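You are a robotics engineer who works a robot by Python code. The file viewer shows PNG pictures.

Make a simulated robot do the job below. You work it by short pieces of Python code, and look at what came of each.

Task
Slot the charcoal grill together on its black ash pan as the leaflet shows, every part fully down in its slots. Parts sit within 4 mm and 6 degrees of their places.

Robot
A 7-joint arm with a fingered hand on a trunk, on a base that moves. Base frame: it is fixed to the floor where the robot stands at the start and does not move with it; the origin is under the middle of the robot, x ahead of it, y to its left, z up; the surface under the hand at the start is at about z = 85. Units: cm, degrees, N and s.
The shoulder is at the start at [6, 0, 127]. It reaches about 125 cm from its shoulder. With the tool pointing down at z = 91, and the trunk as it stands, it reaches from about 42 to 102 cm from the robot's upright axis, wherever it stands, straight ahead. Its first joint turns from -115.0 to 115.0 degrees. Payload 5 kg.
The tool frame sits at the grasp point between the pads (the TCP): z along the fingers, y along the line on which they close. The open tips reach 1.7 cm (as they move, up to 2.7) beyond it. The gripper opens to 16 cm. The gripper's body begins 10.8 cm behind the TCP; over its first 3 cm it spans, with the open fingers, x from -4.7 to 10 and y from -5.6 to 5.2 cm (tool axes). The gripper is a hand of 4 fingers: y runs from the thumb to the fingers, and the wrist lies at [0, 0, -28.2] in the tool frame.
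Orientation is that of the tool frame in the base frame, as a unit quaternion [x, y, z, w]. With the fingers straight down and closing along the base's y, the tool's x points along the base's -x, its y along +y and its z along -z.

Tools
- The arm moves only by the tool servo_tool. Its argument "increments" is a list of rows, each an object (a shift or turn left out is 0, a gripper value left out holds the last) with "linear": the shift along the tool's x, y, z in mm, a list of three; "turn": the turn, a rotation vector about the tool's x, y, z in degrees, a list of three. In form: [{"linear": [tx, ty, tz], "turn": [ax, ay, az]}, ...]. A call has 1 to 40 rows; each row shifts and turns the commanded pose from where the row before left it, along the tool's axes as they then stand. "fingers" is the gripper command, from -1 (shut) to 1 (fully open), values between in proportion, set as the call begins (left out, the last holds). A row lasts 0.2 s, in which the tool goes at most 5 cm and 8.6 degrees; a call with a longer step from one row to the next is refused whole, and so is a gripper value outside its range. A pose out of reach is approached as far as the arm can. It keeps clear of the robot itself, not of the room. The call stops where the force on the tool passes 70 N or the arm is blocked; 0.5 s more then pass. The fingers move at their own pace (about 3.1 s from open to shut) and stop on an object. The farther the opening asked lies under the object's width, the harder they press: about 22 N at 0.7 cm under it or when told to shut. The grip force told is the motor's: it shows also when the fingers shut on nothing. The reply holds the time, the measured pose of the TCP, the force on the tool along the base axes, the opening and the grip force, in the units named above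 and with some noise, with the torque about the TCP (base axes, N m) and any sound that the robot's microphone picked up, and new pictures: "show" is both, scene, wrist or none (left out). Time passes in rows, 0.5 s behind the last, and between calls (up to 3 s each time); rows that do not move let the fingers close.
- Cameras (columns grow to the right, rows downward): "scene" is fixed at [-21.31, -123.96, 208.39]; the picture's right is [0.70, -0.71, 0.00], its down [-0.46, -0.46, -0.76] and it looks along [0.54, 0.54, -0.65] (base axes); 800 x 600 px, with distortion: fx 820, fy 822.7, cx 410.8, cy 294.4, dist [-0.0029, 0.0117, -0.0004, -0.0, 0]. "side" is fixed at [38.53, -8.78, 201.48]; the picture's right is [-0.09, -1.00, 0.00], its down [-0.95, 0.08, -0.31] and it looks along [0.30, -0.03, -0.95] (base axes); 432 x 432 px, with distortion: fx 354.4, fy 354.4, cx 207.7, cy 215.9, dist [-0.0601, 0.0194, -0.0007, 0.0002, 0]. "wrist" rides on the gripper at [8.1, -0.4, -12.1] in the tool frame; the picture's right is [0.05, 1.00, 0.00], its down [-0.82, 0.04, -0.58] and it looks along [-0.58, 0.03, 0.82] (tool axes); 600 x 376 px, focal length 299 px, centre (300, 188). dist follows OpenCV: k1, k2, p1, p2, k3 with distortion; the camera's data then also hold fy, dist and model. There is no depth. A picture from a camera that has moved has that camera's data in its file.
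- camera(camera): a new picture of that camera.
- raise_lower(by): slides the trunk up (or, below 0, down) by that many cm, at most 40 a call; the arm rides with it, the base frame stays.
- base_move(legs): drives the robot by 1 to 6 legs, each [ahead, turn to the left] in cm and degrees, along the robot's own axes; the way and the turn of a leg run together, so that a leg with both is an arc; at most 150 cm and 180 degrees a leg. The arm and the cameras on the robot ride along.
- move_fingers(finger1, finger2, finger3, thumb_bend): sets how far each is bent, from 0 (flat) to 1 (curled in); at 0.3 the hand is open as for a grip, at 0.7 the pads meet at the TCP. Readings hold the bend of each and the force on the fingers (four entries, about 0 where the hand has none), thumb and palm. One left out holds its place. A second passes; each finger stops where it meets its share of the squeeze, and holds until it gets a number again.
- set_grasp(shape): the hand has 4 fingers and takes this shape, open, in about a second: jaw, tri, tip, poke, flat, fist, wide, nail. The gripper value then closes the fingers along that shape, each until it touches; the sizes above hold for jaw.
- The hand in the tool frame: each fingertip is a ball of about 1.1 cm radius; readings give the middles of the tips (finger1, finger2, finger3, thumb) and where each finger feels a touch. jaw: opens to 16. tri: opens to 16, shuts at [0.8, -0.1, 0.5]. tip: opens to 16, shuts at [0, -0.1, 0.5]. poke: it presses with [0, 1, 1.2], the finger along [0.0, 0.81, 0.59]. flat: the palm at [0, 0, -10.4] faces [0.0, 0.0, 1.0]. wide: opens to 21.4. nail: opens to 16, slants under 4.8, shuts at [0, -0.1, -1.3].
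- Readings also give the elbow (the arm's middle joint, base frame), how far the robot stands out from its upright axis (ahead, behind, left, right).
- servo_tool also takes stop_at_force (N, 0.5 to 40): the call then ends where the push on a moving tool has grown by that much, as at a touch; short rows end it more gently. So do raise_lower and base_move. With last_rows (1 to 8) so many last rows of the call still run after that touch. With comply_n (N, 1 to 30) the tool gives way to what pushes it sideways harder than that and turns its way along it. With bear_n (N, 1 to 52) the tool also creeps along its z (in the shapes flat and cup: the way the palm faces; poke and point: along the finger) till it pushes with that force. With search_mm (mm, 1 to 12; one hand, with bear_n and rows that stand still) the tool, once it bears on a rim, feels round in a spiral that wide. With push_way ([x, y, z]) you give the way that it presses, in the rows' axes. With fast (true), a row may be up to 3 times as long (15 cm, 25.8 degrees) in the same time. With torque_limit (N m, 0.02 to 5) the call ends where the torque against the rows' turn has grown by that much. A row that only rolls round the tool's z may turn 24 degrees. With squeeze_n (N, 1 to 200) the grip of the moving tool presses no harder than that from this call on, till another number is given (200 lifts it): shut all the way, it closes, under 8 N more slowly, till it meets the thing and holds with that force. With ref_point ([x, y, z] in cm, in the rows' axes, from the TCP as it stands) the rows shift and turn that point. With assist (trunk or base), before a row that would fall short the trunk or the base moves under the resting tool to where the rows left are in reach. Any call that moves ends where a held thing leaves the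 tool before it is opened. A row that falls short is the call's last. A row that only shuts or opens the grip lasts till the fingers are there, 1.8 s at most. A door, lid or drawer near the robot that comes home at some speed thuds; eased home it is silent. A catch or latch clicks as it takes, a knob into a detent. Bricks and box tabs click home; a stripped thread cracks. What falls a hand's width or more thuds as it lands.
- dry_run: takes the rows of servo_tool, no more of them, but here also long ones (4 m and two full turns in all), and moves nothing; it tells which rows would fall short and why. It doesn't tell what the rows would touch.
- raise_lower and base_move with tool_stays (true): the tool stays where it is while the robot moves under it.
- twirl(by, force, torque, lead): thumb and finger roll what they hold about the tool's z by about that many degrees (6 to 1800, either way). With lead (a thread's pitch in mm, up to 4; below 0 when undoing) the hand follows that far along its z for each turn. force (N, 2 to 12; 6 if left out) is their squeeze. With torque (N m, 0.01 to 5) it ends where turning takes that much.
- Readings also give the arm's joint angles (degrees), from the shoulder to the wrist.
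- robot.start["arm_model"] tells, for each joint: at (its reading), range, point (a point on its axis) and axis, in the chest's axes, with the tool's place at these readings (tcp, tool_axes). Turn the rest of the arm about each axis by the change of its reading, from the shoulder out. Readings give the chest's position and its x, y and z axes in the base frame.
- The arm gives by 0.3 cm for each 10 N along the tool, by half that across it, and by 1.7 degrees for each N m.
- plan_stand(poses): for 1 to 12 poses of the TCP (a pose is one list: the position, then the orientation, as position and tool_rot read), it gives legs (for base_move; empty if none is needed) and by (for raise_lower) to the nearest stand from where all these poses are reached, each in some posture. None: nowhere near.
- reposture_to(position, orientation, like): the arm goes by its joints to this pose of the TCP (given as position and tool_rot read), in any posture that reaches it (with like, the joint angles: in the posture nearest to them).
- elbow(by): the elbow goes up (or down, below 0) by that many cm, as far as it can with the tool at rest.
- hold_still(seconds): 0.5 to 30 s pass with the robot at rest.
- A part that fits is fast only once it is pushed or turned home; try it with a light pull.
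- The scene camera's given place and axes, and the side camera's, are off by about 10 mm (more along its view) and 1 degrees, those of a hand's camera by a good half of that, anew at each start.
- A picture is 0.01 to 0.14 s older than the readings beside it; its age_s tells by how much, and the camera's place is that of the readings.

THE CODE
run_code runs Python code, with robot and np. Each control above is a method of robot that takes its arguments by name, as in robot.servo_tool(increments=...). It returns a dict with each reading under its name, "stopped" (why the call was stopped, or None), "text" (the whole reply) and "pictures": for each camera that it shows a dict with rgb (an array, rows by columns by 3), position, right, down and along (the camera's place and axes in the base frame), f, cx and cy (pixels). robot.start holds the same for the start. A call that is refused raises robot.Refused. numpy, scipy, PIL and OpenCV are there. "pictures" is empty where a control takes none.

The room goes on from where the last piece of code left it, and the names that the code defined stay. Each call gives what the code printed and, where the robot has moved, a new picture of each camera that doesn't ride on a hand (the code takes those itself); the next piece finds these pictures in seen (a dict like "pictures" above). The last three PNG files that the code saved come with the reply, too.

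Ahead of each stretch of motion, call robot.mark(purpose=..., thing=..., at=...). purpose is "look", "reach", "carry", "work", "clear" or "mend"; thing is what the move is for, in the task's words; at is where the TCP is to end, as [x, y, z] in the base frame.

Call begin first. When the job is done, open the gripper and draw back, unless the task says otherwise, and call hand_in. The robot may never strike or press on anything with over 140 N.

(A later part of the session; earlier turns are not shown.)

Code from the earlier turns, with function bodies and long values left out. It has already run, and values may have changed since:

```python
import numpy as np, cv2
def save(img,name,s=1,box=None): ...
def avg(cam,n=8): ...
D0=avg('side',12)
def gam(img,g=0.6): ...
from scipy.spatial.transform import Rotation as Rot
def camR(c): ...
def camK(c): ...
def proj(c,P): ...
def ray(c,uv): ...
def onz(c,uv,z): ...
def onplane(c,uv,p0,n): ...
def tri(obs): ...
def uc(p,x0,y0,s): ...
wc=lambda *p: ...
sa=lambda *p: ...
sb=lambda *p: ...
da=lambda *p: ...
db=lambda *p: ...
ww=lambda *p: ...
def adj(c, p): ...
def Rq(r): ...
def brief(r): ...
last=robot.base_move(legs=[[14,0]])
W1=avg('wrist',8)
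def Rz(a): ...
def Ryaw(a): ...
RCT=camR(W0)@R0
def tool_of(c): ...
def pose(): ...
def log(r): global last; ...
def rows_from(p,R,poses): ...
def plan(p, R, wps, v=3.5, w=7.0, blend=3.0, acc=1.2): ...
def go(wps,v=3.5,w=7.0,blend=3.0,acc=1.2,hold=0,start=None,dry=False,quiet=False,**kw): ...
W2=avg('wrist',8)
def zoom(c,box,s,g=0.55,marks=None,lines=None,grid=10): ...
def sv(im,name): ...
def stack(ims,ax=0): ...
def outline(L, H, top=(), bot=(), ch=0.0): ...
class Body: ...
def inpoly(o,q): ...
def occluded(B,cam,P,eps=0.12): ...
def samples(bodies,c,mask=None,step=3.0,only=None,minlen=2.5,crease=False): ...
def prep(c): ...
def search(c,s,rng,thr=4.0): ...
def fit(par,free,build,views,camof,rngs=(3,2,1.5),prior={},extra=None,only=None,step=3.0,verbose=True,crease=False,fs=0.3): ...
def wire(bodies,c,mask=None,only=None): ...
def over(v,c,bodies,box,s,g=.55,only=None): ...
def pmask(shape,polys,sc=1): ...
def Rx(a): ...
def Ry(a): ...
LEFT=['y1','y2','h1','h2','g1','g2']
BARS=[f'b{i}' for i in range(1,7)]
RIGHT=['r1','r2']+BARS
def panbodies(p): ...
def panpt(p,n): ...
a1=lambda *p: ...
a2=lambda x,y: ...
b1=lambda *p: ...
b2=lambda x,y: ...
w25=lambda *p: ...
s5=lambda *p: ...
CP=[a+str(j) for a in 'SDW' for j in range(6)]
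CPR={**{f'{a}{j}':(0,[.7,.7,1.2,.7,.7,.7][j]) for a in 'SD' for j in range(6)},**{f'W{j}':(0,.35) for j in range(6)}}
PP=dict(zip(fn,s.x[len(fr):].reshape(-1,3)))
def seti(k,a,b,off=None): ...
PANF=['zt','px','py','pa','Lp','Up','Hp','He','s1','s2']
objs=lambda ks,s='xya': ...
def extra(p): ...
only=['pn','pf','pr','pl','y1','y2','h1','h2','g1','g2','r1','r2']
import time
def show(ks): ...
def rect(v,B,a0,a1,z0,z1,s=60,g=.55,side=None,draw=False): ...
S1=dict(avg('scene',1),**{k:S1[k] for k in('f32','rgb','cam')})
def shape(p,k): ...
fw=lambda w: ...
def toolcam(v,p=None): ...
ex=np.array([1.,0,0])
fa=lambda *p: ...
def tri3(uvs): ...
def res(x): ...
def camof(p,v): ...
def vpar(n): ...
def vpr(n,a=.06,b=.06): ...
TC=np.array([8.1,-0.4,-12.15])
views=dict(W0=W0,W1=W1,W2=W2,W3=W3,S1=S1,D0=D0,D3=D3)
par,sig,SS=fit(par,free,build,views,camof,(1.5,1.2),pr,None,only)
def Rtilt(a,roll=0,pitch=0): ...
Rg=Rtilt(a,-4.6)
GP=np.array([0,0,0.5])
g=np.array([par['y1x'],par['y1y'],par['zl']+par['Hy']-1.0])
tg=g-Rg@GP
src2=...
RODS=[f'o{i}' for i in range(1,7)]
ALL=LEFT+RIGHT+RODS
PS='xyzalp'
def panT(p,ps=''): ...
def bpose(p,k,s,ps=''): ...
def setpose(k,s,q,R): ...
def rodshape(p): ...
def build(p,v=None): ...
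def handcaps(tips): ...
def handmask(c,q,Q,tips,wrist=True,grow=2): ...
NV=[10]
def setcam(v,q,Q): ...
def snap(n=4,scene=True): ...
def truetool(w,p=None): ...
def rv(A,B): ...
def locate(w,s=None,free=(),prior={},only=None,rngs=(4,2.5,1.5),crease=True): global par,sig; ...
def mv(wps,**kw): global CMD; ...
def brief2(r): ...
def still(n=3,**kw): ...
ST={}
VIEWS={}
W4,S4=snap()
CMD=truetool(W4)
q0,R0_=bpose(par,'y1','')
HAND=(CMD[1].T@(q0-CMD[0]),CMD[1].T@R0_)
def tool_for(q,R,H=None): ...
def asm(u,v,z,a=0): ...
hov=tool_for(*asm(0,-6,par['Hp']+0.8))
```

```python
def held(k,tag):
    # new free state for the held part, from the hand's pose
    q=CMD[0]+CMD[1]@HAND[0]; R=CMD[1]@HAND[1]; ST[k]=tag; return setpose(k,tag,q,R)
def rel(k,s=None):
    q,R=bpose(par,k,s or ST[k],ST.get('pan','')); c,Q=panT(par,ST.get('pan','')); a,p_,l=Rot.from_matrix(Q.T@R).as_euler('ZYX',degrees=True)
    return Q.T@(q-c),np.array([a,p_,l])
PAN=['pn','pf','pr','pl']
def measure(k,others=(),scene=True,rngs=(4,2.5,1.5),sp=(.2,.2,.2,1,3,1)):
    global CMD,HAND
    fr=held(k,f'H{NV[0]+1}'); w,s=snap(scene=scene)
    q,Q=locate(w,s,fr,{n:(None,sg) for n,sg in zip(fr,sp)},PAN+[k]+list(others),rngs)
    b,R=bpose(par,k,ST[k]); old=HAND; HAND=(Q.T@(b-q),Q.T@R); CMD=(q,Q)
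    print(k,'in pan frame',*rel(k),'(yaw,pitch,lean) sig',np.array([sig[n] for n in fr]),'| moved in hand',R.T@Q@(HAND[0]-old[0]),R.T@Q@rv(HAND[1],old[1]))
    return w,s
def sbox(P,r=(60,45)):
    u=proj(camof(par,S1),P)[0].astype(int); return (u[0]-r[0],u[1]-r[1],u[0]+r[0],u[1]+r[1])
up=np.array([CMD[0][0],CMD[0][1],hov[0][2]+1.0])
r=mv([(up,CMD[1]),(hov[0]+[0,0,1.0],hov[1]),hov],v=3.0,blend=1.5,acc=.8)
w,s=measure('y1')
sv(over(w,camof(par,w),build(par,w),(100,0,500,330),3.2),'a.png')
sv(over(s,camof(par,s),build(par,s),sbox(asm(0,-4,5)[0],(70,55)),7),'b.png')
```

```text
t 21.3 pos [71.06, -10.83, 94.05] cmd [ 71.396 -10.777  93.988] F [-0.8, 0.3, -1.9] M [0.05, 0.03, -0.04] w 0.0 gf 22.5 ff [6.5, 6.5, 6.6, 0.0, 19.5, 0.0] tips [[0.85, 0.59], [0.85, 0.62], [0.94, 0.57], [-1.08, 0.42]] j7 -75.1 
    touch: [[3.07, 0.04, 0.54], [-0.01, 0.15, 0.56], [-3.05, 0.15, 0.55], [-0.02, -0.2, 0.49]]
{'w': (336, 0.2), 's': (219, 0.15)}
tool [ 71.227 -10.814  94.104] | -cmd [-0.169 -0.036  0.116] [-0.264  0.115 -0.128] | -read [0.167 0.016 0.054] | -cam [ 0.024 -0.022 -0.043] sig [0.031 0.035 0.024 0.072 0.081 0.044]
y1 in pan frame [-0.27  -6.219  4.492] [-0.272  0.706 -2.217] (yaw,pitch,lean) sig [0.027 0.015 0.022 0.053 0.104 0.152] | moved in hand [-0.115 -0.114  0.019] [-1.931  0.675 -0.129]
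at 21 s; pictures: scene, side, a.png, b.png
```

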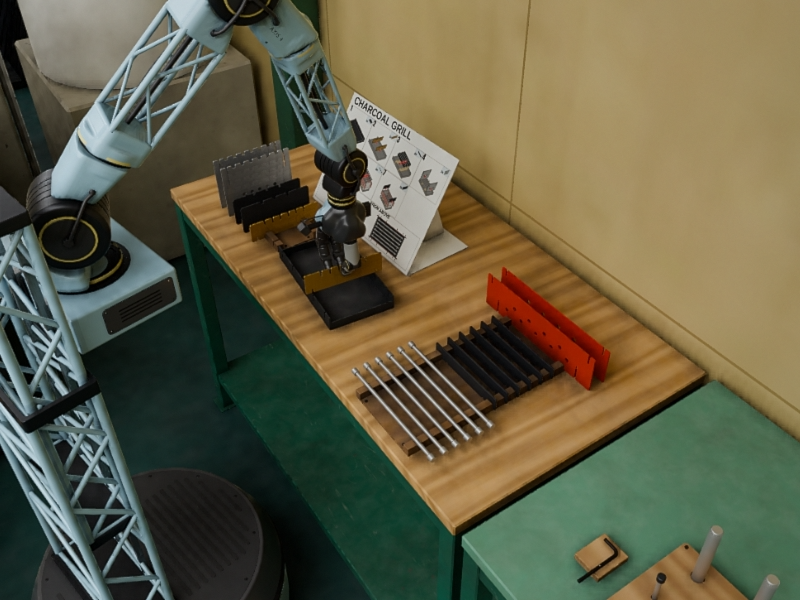

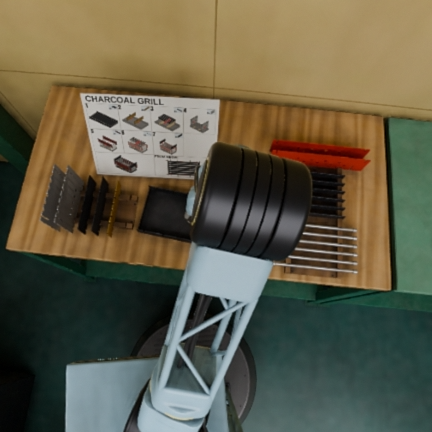

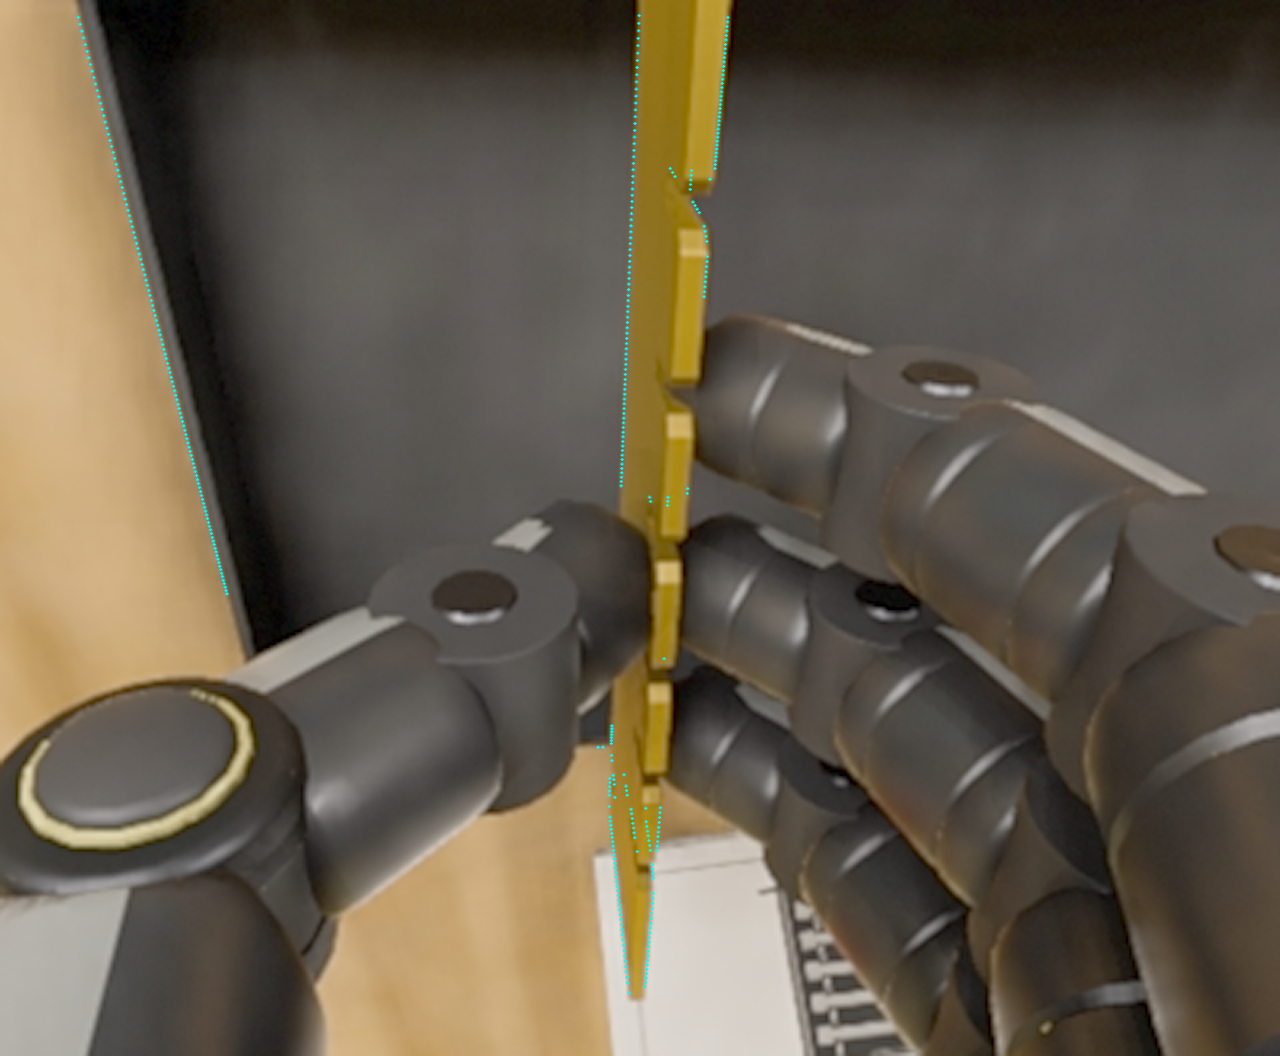

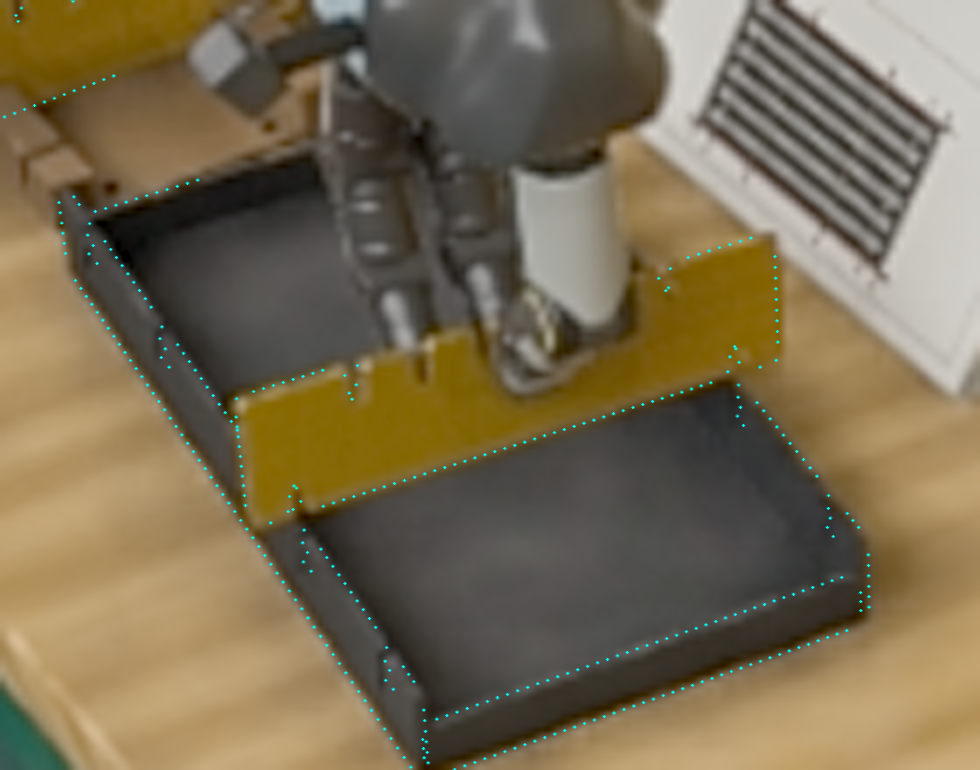

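```python
cS=camof(par,S1); cD=camof(par,D0); cW1=camof(par,W1); cW2=camof(par,W2)
sL=lambda *p:uc(p,300,80,5); dL=lambda *p:uc(p,70,85,7)
TL=tri([(cS,sL(272,58)),(cD,dL(70,55))]); TR=tri([(cS,sL(797,402)),(cD,dL(1050,100)),(cW1,w25(662,895))]); BL=tri([(cS,sL(65,582)),(cD,dL(188,625))]); BR=tri([(cS,sL(538,978)),(cW1,w25(735,320)),(cW2,w25(605,571))])
for a in(TL,TR,BL,BR): print(a)
TL,TR,BL,BR=[a[0] for a in(TL,TR,BL,BR)]
e=(TL+BL-TR-BR)/2; h=(TL+TR-BL-BR)/2; m=(BL+BR)/2
par.update(Fx=m[0],Fy=m[1],Fz=m[2],Fa=np.degrees(np.arctan2(e[1],e[0])),Fl=np.degrees(np.arccos(h[2]/np.linalg.norm(h))),FL=np.linalg.norm(e),FH=np.linalg.norm(h))
src3=r'''
build0=build
def build(p,v=None):
    B=build0(p,v); B['F']=Body(outline(p['FL'],p['FH']),0.05,[p['Fx'],p['Fy'],p['Fz']],Rz(p['Fa'])@Rx(p['Fl'])); return B
'''
exec(src3)
FP=['Fx','Fy','Fz','Fa','Fl','FL','FH']
S1['mask']=pmask((600,800),[[(315,0),(400,0),(415,205),(395,212),(320,180)]])
W4['only']=only+['F']
par,sig,SS=fit(par,FP,build,dict(views,W4=W4),camof,(3,2,1.2),{k:(None,.5) for k in FP},None,['F'])
show(FP)
c,Q=panT(par); print([Q.T@(a-c) for a in(BR,BL,TR,TL)])
def measure(k,others=(),scene=True,rngs=(4,2.5,1.5),sp=(.04,.12,.05,3,.3,.5),views_=None):
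    global CMD,HAND,par,sig
    if views_ is None: fr=held(k,f'H{NV[0]+1}'); w,s=snap(scene=scene)
    else: w,s=views_; fr=[f'{k}@{ST[k]}_{c}' for c in PS]
    old=HAND; tag=ST[k]
    def ex_(p):
        q,Q=truetool(w,p); b,R=bpose(p,k,tag); return np.r_[R.T@(b-q-Q@old[0]),R.T@rv(R,Q@old[1])]/sp
    vs={'w':w}
    if s is not None: vs['s']=s; s['rs']=0.6
    for v in vs.values(): v['only']=PAN+[k,'F']+list(others)
    vp=vpar(w['id']); par,sig,SS=fit(par,vp+fr,build,vs,camof,rngs,vpr(w['id'],.09,.12),ex_,None,crease=True)
    q,Q=truetool(w); b,R=bpose(par,k,tag); HAND=(Q.T@(b-q),Q.T@R); CMD=(q,Q)
    print('tool',q,'| -cmd',q-w['cmd'][0],rv(Q,w['cmd'][1]),'| -read',q-w['read'][0],'| -cam',q-w['camread'][0])
    print(k,'in pan frame',*rel(k),'(yaw,pitch,lean) sig',np.array([sig[n] for n in fr]),'| moved in hand',R.T@Q@(HAND[0]-old[0]),R.T@Q@rv(HAND[1],old[1]))
    return w,s
q,Q=truetool(W4); HAND=(Q.T@(q0-q),Q.T@R0_); HG=HAND
b,R=bpose(par,'y1',ST['y1']); q,Q=truetool(w); setpose('y1',ST['y1'],b+R@[.12,0,0],R@Ry(-.7))
w,s=measure('y1',views_=(w,s),rngs=(2.5,1.5,1.2))
B=build(par,w)
sv(stack([over(w,camof(par,w),B,(270,40,350,190),6),over(w,camof(par,w),B,(260,190,360,340),6)],1),'a.png')
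sv(over(s,camof(par,s),build(par,s),(295,240,395,305),12),'b.png')
```

```text
(array([106.982,  23.582, 111.806]), [array([ 0.3, -0.2]), array([-0.1,  0.4])])
(array([101.217, -17.94 , 111.645]), [array([ 0.4, -0.4]), array([-0.6,  0.4]), array([-1.4, -0.1])])
(array([92.261, 25.791, 85.675]), [array([-0.4,  0.2]), array([ 0.1, -0.3])])
(array([ 86.465, -15.893,  85.486]), [array([-0.4,  0.2]), array([-0.7,  0.2]), array([0.5, 0.2])])
{'W0': (106, 0.12), 'W1': (175, 0.16), 'W2': (127, 0.27), 'W3': (67, 0.07), 'S1': (105, 0.14), 'D0': (114, 0.13), 'D3': (101, 0.16), 'W4': (470, 0.21)}
Fx 89.24±0.01; Fy 4.98±0.01; Fz 85.62±0.01; Fa 81.82±0.02; Fl 30.04±0.04; FL 42.07±0.02; FH 30.10±0.01
[array([15.903, -6.598,  0.365]), array([ 9.501, 34.998,  0.554]), array([30.622, -4.328, 26.524]), array([24.236, 37.104, 26.685])]
{'w': (396, 0.18), 's': (364, 0.16)}
tool [ 71.233 -10.836  94.09 ] | -cmd [-0.163 -0.058  0.102] [-0.188  0.118 -0.258] | -read [ 0.173 -0.006  0.04 ] | -cam [ 0.03  -0.044 -0.057]
y1 in pan frame [-0.223 -6.232  4.488] [-0.425  0.431 -2.141] (yaw,pitch,lean) sig [0.023 0.01  0.018 0.04  0.07  0.128] | moved in hand [-0.078 -0.114  0.03 ] [-1.926  0.376 -0.159]
at 21 s; pictures: a.png, b.png
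```

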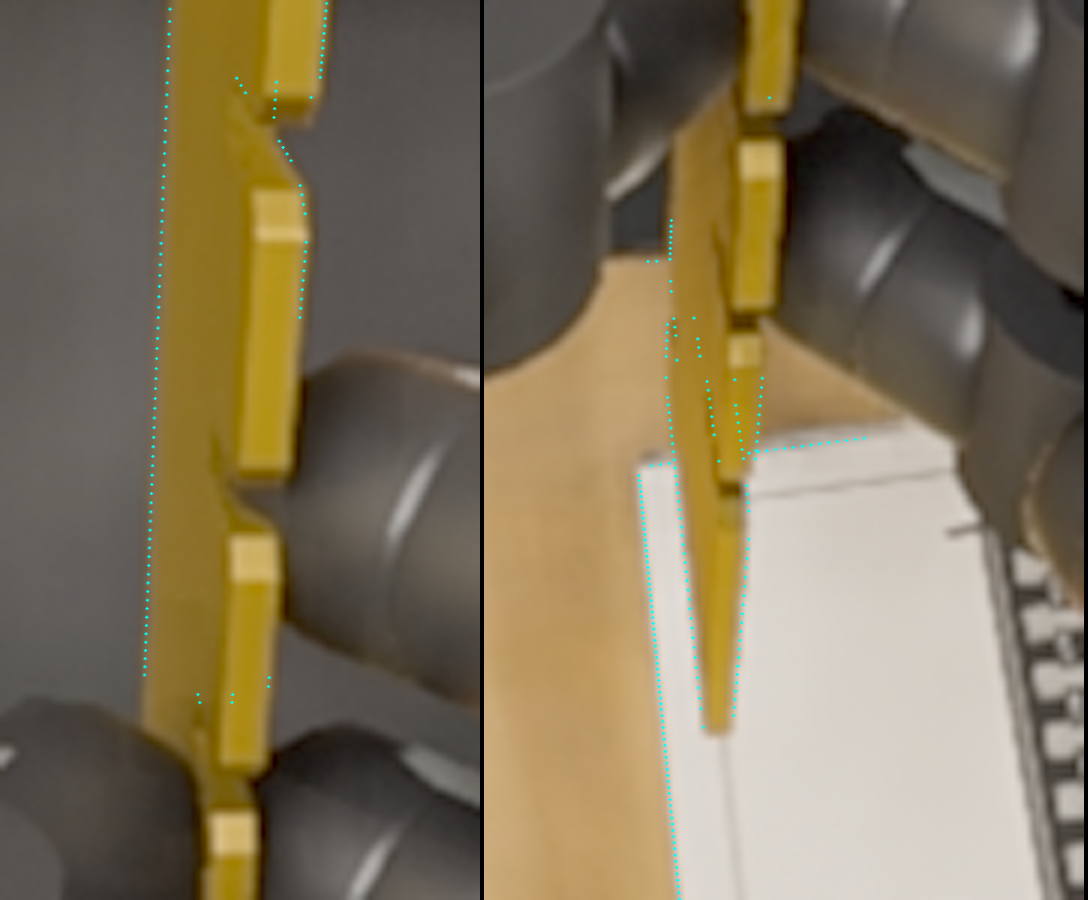

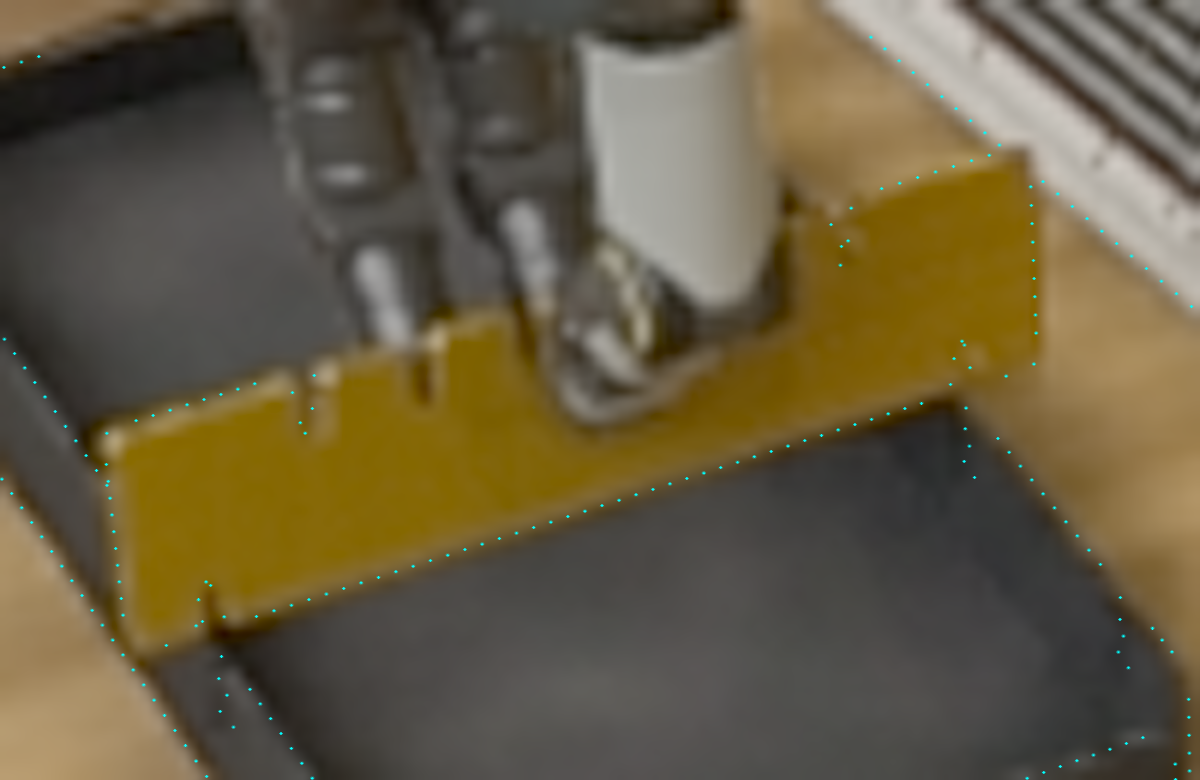

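```python
a_=tool_for(*asm(-0.04,-6,par['Hp']+0.3)); b_=tool_for(*asm(-0.04,-6,0.1))
r=mv([a_,b_],v=0.45,w=1.5,blend=0.3,acc=.3,stop_at_force=6)
r=still(3)
w,s=measure('y1',sp=(.1,.15,.1,3,.6,.8))
sv(over(w,camof(par,w),build(par,w),(100,0,500,330),3),'a.png')
sv(zoom(s,(295,250,395,320),11),'b.png')
```

```text
t 24.2 pos [71.27, -10.8, 90.24] cmd [ 71.295 -10.735  90.19 ] F [-1.1, -0.1, -1.6] M [0.05, 0.01, 0.0] w 0.0 gf 22.3 ff [7.0, 6.9, 6.8, 0.0, 20.8, 0.0] tips [[0.85, 0.59], [0.85, 0.62], [0.94, 0.57], [-1.08, 0.42]] j7 -76.6 STOP stopped in row 11: the force on the tool changed by as much as was asked; the commanded pose now lies on the row's line, as far along as the tool got
    touch: [[2.97, 0.07, 0.51], [0.02, 0.06, 0.47], [-3.02, 0.13, 0.56], [0.09, -0.15, 0.45]]
t 24.9 pos [71.29, -10.8, 90.23] cmd [ 71.295 -10.735  90.19 ] F [-2.49, 0.26, -0.82] M [-0.01, 0.01, 0.01] w 0.0 gf 22.0 ff [7.3, 7.1, 6.9, 0.0, 22.0, 0.0] tips [[0.85, 0.59], [0.85, 0.62], [0.94, 0.57], [-1.08, 0.42]] j7 -76.6 
    touch: [[3.02, 0.04, 0.56], [-0.01, 0.04, 0.53], [-3.04, 0.09, 0.57], [0.0, -0.19, 0.45]]
{'w': (386, 0.15), 's': (372, 0.18)}
tool [ 71.484 -10.806  90.107] | -cmd [ 0.188 -0.071 -0.083] [0.004 0.288 0.04 ] | -read [ 0.194 -0.006 -0.123] | -cam [ 0.147 -0.147 -0.013]
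y1 in pan frame [-0.009 -6.001  0.608] [ 0.147  0.557 -0.3  ] (yaw,pitch,lean) sig [0.019 0.01  0.025 0.049 0.07  0.164] | moved in hand [-0.042 -0.044  0.103] [-0.388  0.406  0.024]
at 25 s; pictures: scene, side, a.png, b.png
```

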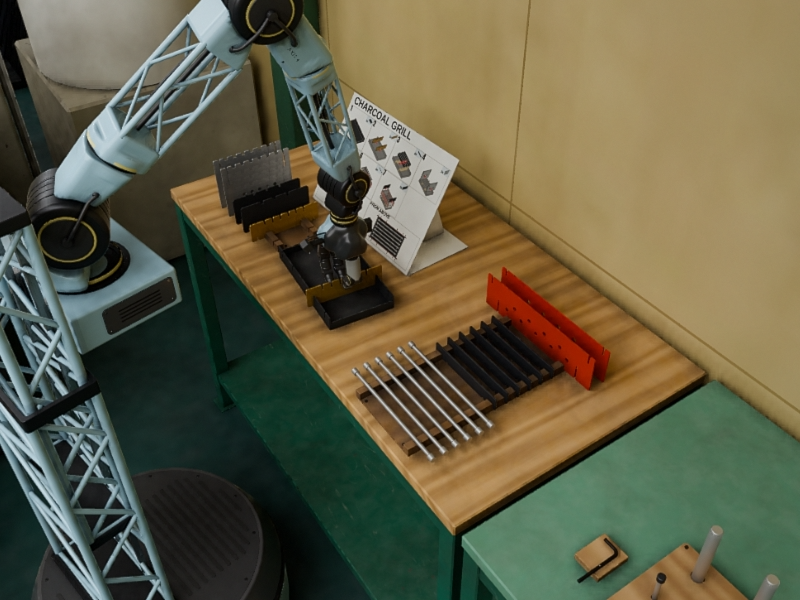

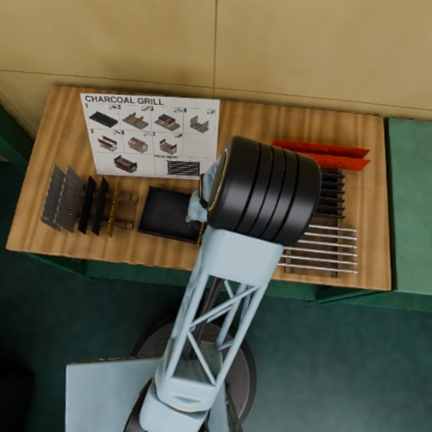

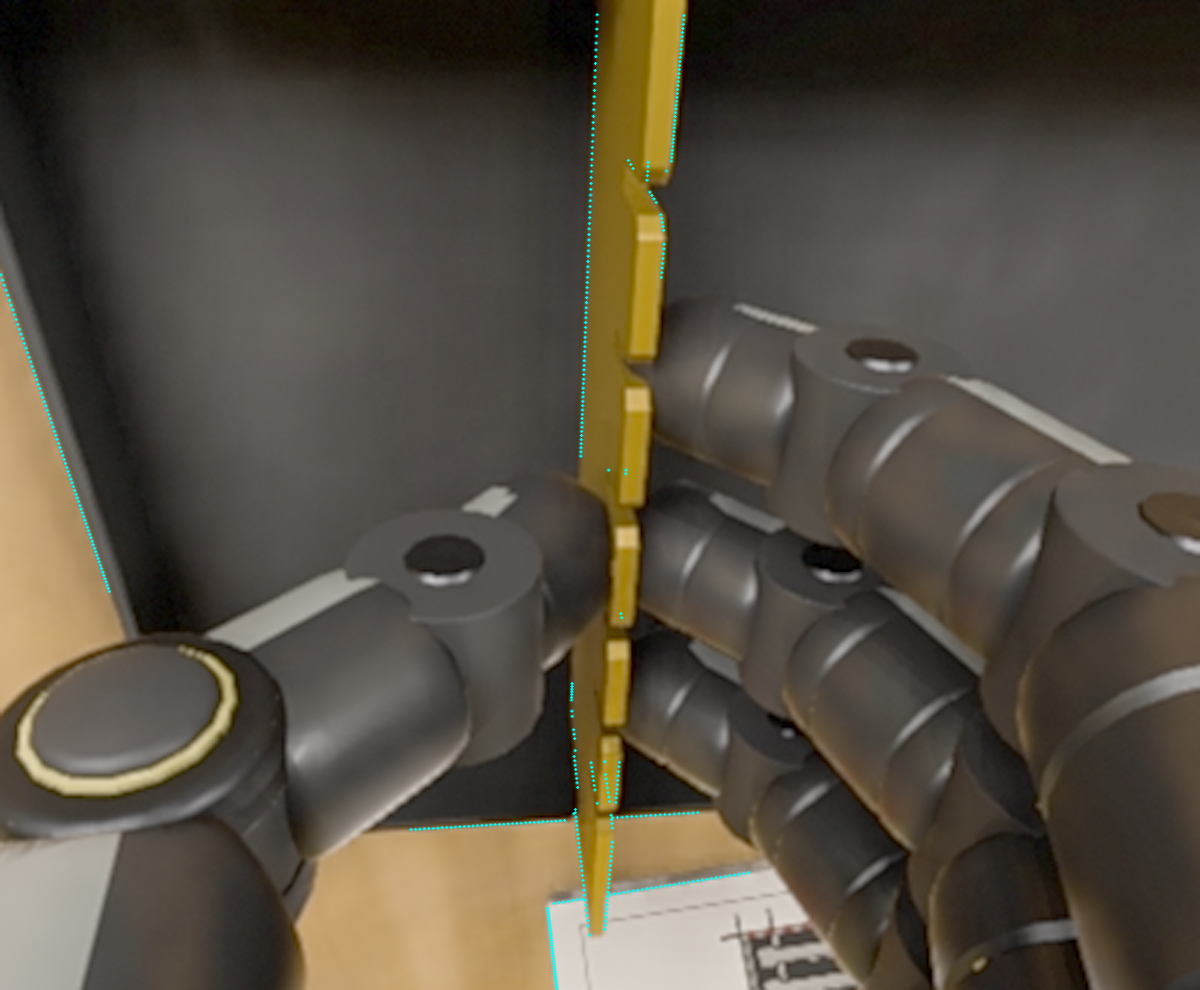

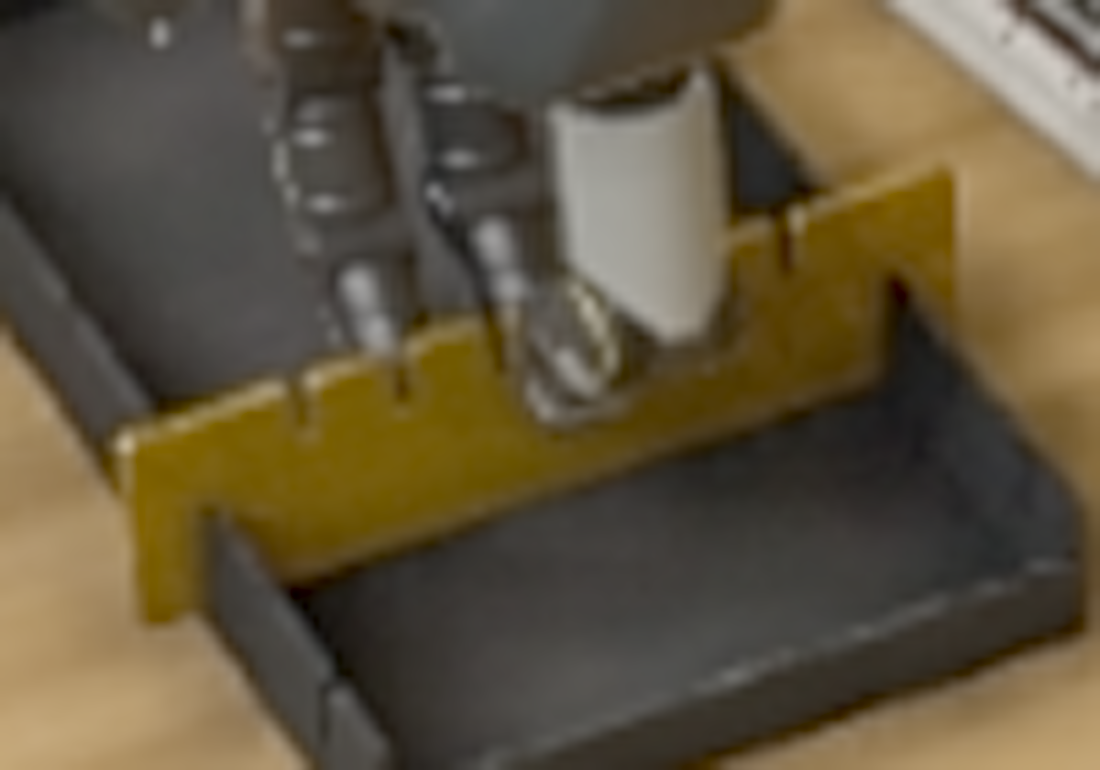

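```python
robot.mark(purpose='work',thing='first yellow bearer',at=list(map(float,CMD[0]-[0,0,.1])))
r=mv([(CMD[0]+[0,0,-0.4],CMD[1])],v=0.2,acc=.2,hold=3)
w,s=measure('y1',sp=(.1,.15,.1,3,.6,.8))
```

```text
t 26.0 pos [71.32, -10.87, 90.0] cmd [ 71.484 -10.806  89.707] F [-3.0, 1.3, 8.92] M [-0.01, 0.04, -0.04] w 0.0 gf 22.2 ff [7.9, 8.0, 7.6, 0.0, 22.9, 0.1] tips [[0.85, 0.59], [0.85, 0.62], [0.94, 0.57], [-1.1, 0.33]] j7 -76.7 
    touch: [[2.96, 0.14, 0.46], [-0.09, 0.13, 0.52], [-2.96, 0.05, 0.5], [0.0, -0.26, 0.57]]
{'w': (385, 0.14), 's': (368, 0.2)}
tool [ 71.488 -10.835  90.057] | -cmd [ 0.004 -0.029  0.35 ] [ 0.03  -0.071  0.022] | -read [0.168 0.035 0.057] | -cam [ 0.108 -0.101 -0.026]
y1 in pan frame [-0.005 -6.001  0.621] [0.157 0.61  0.075] (yaw,pitch,lean) sig [0.02  0.01  0.026 0.049 0.071 0.169] | moved in hand [-0.013  0.023  0.063] [ 0.327  0.113 -0.011]
at 26 s; pictures: scene, side
```

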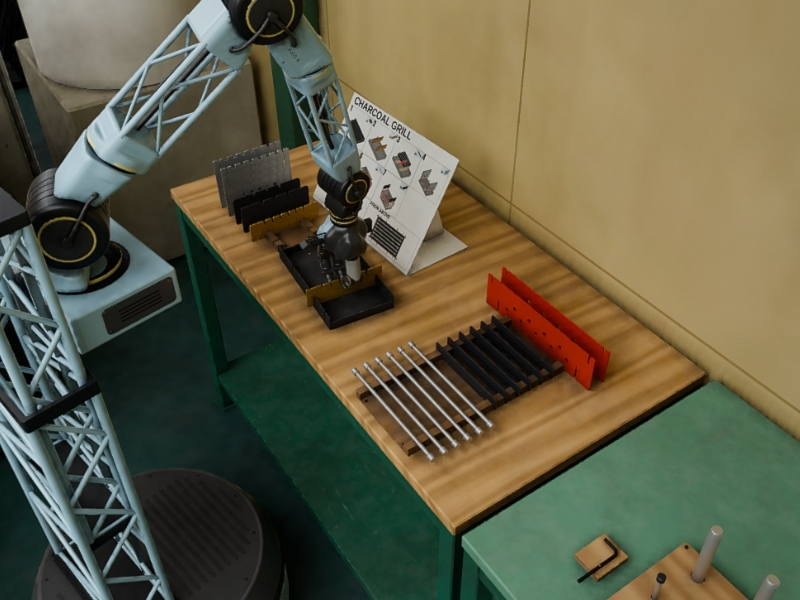

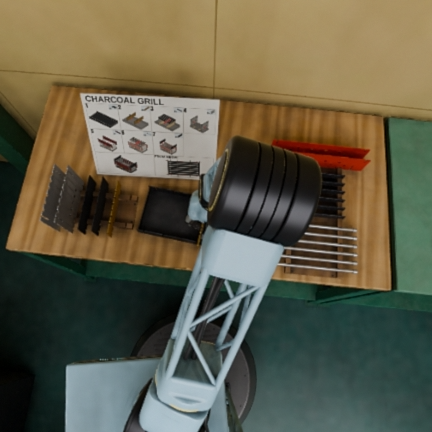

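```python
CMD=(w['cmd'][0]+[0.04,-0.02,0],w['cmd'][1])
def fixasm(k,u=None,v=None,z=None,a=0):
    q,e=rel(k); ST[k]='A'; return setpose(k,'A',[q[0] if u is None else u,q[1] if v is None else v,q[2] if z is None else z],Rz(a))
fixasm('y1',0,-6,0.6)
def release_go(wps,wait=2,unload=0.3,**kw):
    global CMD
    p,R=CMD; p1=p+[0,0,unload]; opts={k:kw.pop(k) for k in('v','w','blend','acc') if k in kw}
    poses=[(p1,R)]*wait+plan(p1,R,wps,**opts)
    if kw.pop('dry',False): return robot.dry_run(increments=rows_from(p,R,poses))
    r=log(robot.servo_tool(increments=rows_from(p,R,poses),**kw))
    if r['stopped']:
        q,Q=pose(); CMD=((q+np.array(r['position']))/2,Q)
    else: CMD=(np.array(wps[-1][0],float),wps[-1][1])
    brief2(r); return r
a=par['y2a']+90; Rg=Ryaw(a); g=np.array([par['y2x'],par['y2y'],par['zl']+par['Hy']])
pre=g+[0,0,8]-Rz(a-90)@[0,1.0,0]
wps=[(CMD[0]+[0,0,6],Ryaw(-12)),(pre,Rg)]
print(release_go(wps,dry=True)['text'])
robot.mark(purpose='clear',thing='first yellow bearer',at=list(map(float,wps[0][0])))
r=release_go(wps,fingers=1,w=8)
robot.mark(purpose='reach',thing='second yellow bearer',at=list(map(float,g-[0,0,1])))
r=log(robot.set_grasp(shape='tip')); brief2(r)
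r=log(robot.move_fingers(finger2=0.08,thumb_bend=0.08)); brief2(r); print(r['bend'])
w,s=snap()
q,Q=locate(w,None,only=PAN+['y2','h1','h2','g1','F'],rngs=(6,3,1.5))
sv(over(w,camof(par,w),build(par,w),(0,0,600,376),2.4),'a.png')
sv(zoom(s,(220,120,360,270),6),'b.png')
```

```text
every row is in reach
fingertips at the last pose, as now bent (base frame): [[75.9, 15.2, 98.1], [76.5, 18.2, 98.1], [77.0, 21.1, 98.1], [78.4, 17.8, 98.4]]
t 30.1 pos [77.42, 18.06, 98.65] cmd [77.515 18.001 98.718] F [-0.1, -0.2, 0.0] M [-0.04, 0.01, -0.02] w 15.91 gf 0.1 ff [0.0, 0.0, 0.0, 0.0, 0.0, 0.0] tips [[9.04, 0.6], [9.03, 0.57], [9.05, 0.6], [-9.35, 0.4]] j7 -118.2 
t 31.0 pos [77.44, 18.08, 98.64] cmd [77.515 18.001 98.718] F [-0.1, -0.2, 0.1] M [0.0, 0.0, -0.03] w 15.96 gf 0.1 ff [0.0, 0.0, 0.0, 0.0, 0.1, 0.1] tips [[12.11, -1.18], [9.03, 0.57], [12.05, -1.17], [-9.35, 0.4]] j7 -118.1 
t 31.9 pos [77.45, 18.08, 98.64] cmd [77.515 18.001 98.718] F [0.05, 0.02, -0.15] M [0.0, -0.02, -0.01] w 22.04 gf 0.1 ff [0.0, 0.0, 0.0, 0.0, 0.0, 0.1] tips [[12.33, -1.44], [11.61, -0.78], [12.41, -1.42], [-10.9, -0.6]] j7 -118.1 
[0.02, 0.09, 0.02, 0.06]
{'w': (1073, 0.29)}
tool [77.574 17.955 98.698] | -cmd [ 0.059 -0.046 -0.019] [-0.3   -0.218 -0.149] | -read [ 0.124 -0.125  0.058] | -cam [ 0.094 -0.16   0.   ] sig [0.012 0.008 0.007 0.023 0.02  0.016]
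at 32 s; pictures: scene, side, a.png, b.png
```

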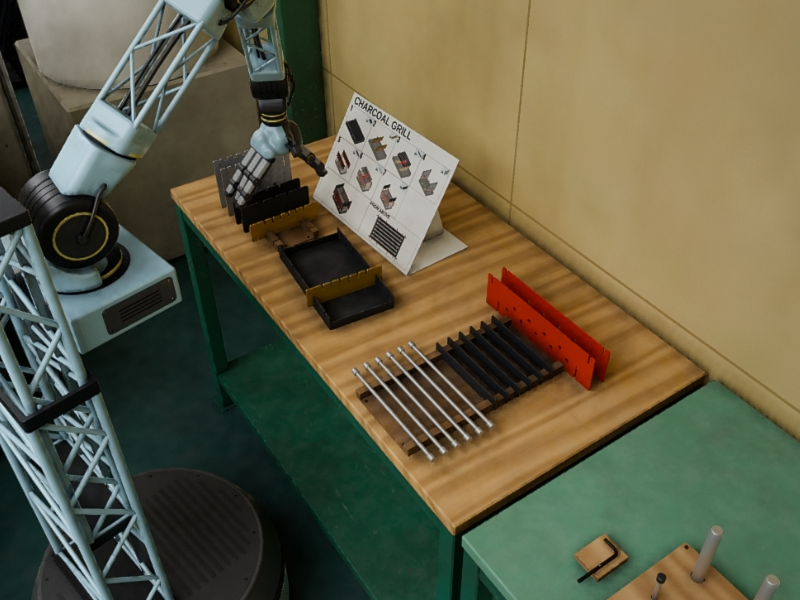

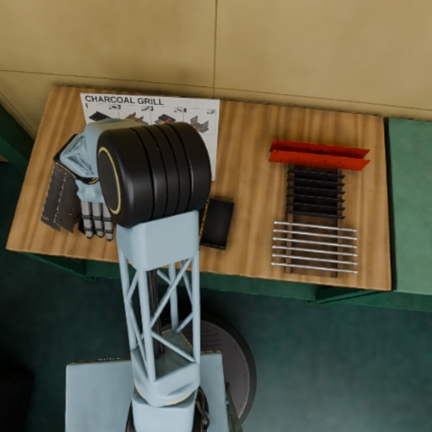

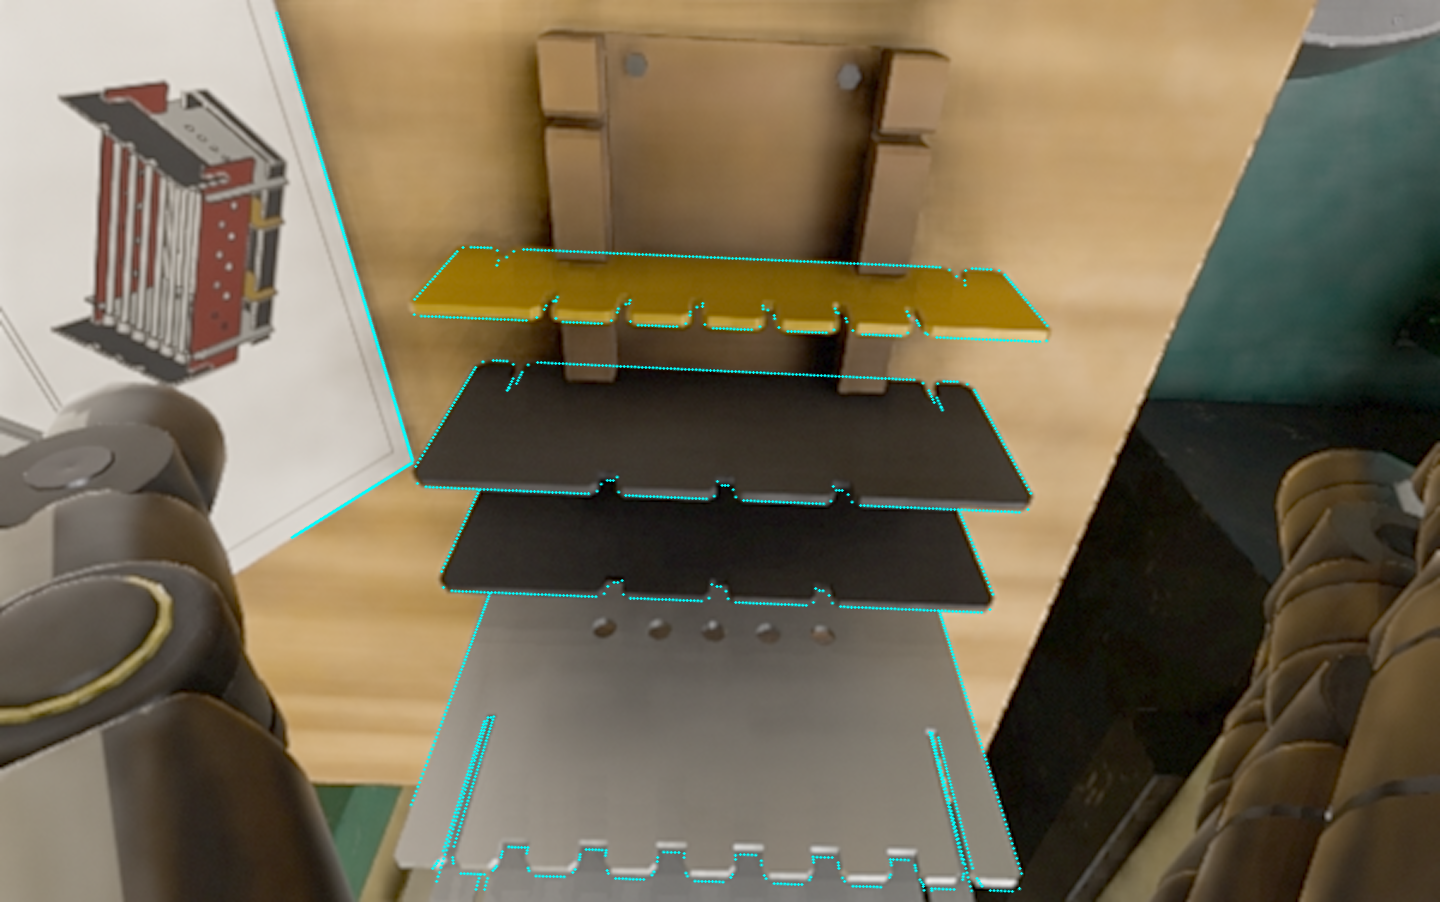

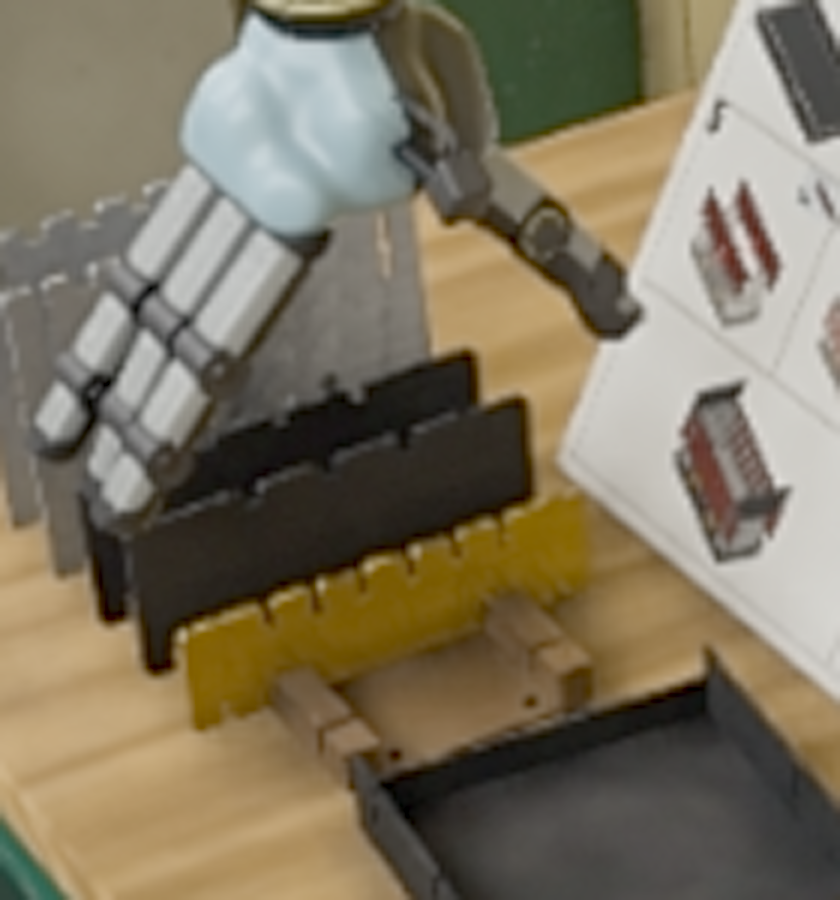

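```python
W5=w; S5=s
W4['only']=['pn','pf','pl','y1','y2','h1']; W5['only']=['y2','h1','h2','g1','F']
for n,v in views.items(): v['only']=only+['F']; v['keep']=LEFT+['r1','r2']
S5['only']=PAN+['y2','h1','h2','F','r1','r2']
gv=dict(views,W4=W4,W5=W5,S5=S5)
wid=[v['id'] for v in gv.values() if 'id' in v]
free=CP+sum([vpar(n) for n in wid],[])+PANF+objs(['y1','y2','h1','h2','g1','g2','r1','r2'])+['Ly','Hy','Lh','Hh','Lg','Hg','Lr','Hr','zl','zr','ng','gw','gd','dgt','dhb','dyb','dyt','dp']+FP
pr={k:(None,.3) for k in free}; pr.update(CPR)
for n in wid: pr.update(vpr(n,.08,.1))
par['Hg']-=0.1
t0=time.time(); par,sig,SS=fit(par,free,build,gv,camof,(2.5,1.5,1.2),pr,None,None,crease=True); print(time.time()-t0)
show([k for k in free if '_' not in k])
q,Q=truetool(W5); print(q-W5['cmd'][0],rv(Q,W5['cmd'][1]))
def toolcam(v):
    c=camof(par,v); q,Q=truetool(v); d={k:c[k] for k in('f','cx','cy','rgb')}
    d['position']=Q.T@(c['position']-q)
    for k in('right','down','along'): d[k]=Q.T@c[k]
    return d
tc=toolcam(W5); print(tc['position'],onplane(tc,uc((72,467),0,0,2.4),[1.3,0,0],ex))
sv(over(W5,camof(par,W5),build(par,W5),(155,90,450,376),4.2,only=W5['only']),'a.png')
```

```text
{'W0': (711, 0.15), 'W1': (795, 0.2), 'W2': (938, 0.17), 'W3': (758, 0.15), 'S1': (1073, 0.24), 'D0': (677, 0.23), 'D3': (474, 0.2), 'W4': (647, 0.19), 'W5': (1110, 0.15), 'S5': (881, 0.16)}
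29.128575086593628
S0 -0.65±0.20; S1 0.12±0.12; S2 1.38±0.15; S3 0.36±0.03; S4 0.18±0.06; S5 -0.12±0.05; D0 -0.00±0.12; D1 1.37±0.17; D2 0.31±0.10; D3 -0.41±0.08; D4 0.28±0.05; D5 -0.27±0.07; W0 -0.14±0.04; W1 -0.52±0.05; W2 0.75±0.06; W3 -0.20±0.05; W4 -0.52±0.06; W5 0.15±0.07; zt 85.05±0.07; px 73.01±0.05; py -4.98±0.05; pa -16.62±0.07; Lp 29.94±0.02; Up 7.81±0.01; Hp 3.58±0.01; He 2.10±0.01; s1 5.99±0.02; s2 12.47±0.01; y1x 76.74±0.05; y1y 14.56±0.05; y1a -10.78±0.07; y2x 77.57±0.05; y2y 18.98±0.05; y2a -10.67±0.07; h1x 78.41±0.05; h1y 23.38±0.05; h1a -10.72±0.07; h2x 79.24±0.05; h2y 27.78±0.05; h2a -10.73±0.08; g1x 80.10±0.06; g1y 32.36±0.05; g1a -10.81±0.09; g2x 80.93±0.06; g2y 36.75±0.06; g2a -10.61±0.17; r1x 88.95±0.08; r1y -52.00±0.07; r1a 79.24±0.07; r2x 92.81±0.09; r2y -52.76±0.07; r2a 79.19±0.08; Ly 18.88±0.02; Hy 4.98±0.01; Lh 18.87±0.02; Hh 7.49±0.01; Lg 18.85±0.02; Hg 14.11±0.02; Lr 33.31±0.03; Hr 8.54±0.02; zl 85.61±0.07; zr 85.74±0.08; ng 2.37±0.00; gw 0.84±0.02; gd 0.80±0.01; dgt 5.23±0.02; dhb 2.00±0.30; dyb 0.99±0.04; dyt 1.40±0.02; dp 1.96±0.07; Fx 89.08±0.05; Fy 4.97±0.05; Fz 85.53±0.07; Fa 81.91±0.07; Fl 29.84±0.05; FL 41.97±0.03; FH 30.00±0.02
[-0.019  0.005 -0.02 ] [-0.134  0.004 -0.202]
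[  8.085  -0.539 -11.235] [[ 1.3   -9.94  -2.715]]
at 32 s; pictures: a.png
```

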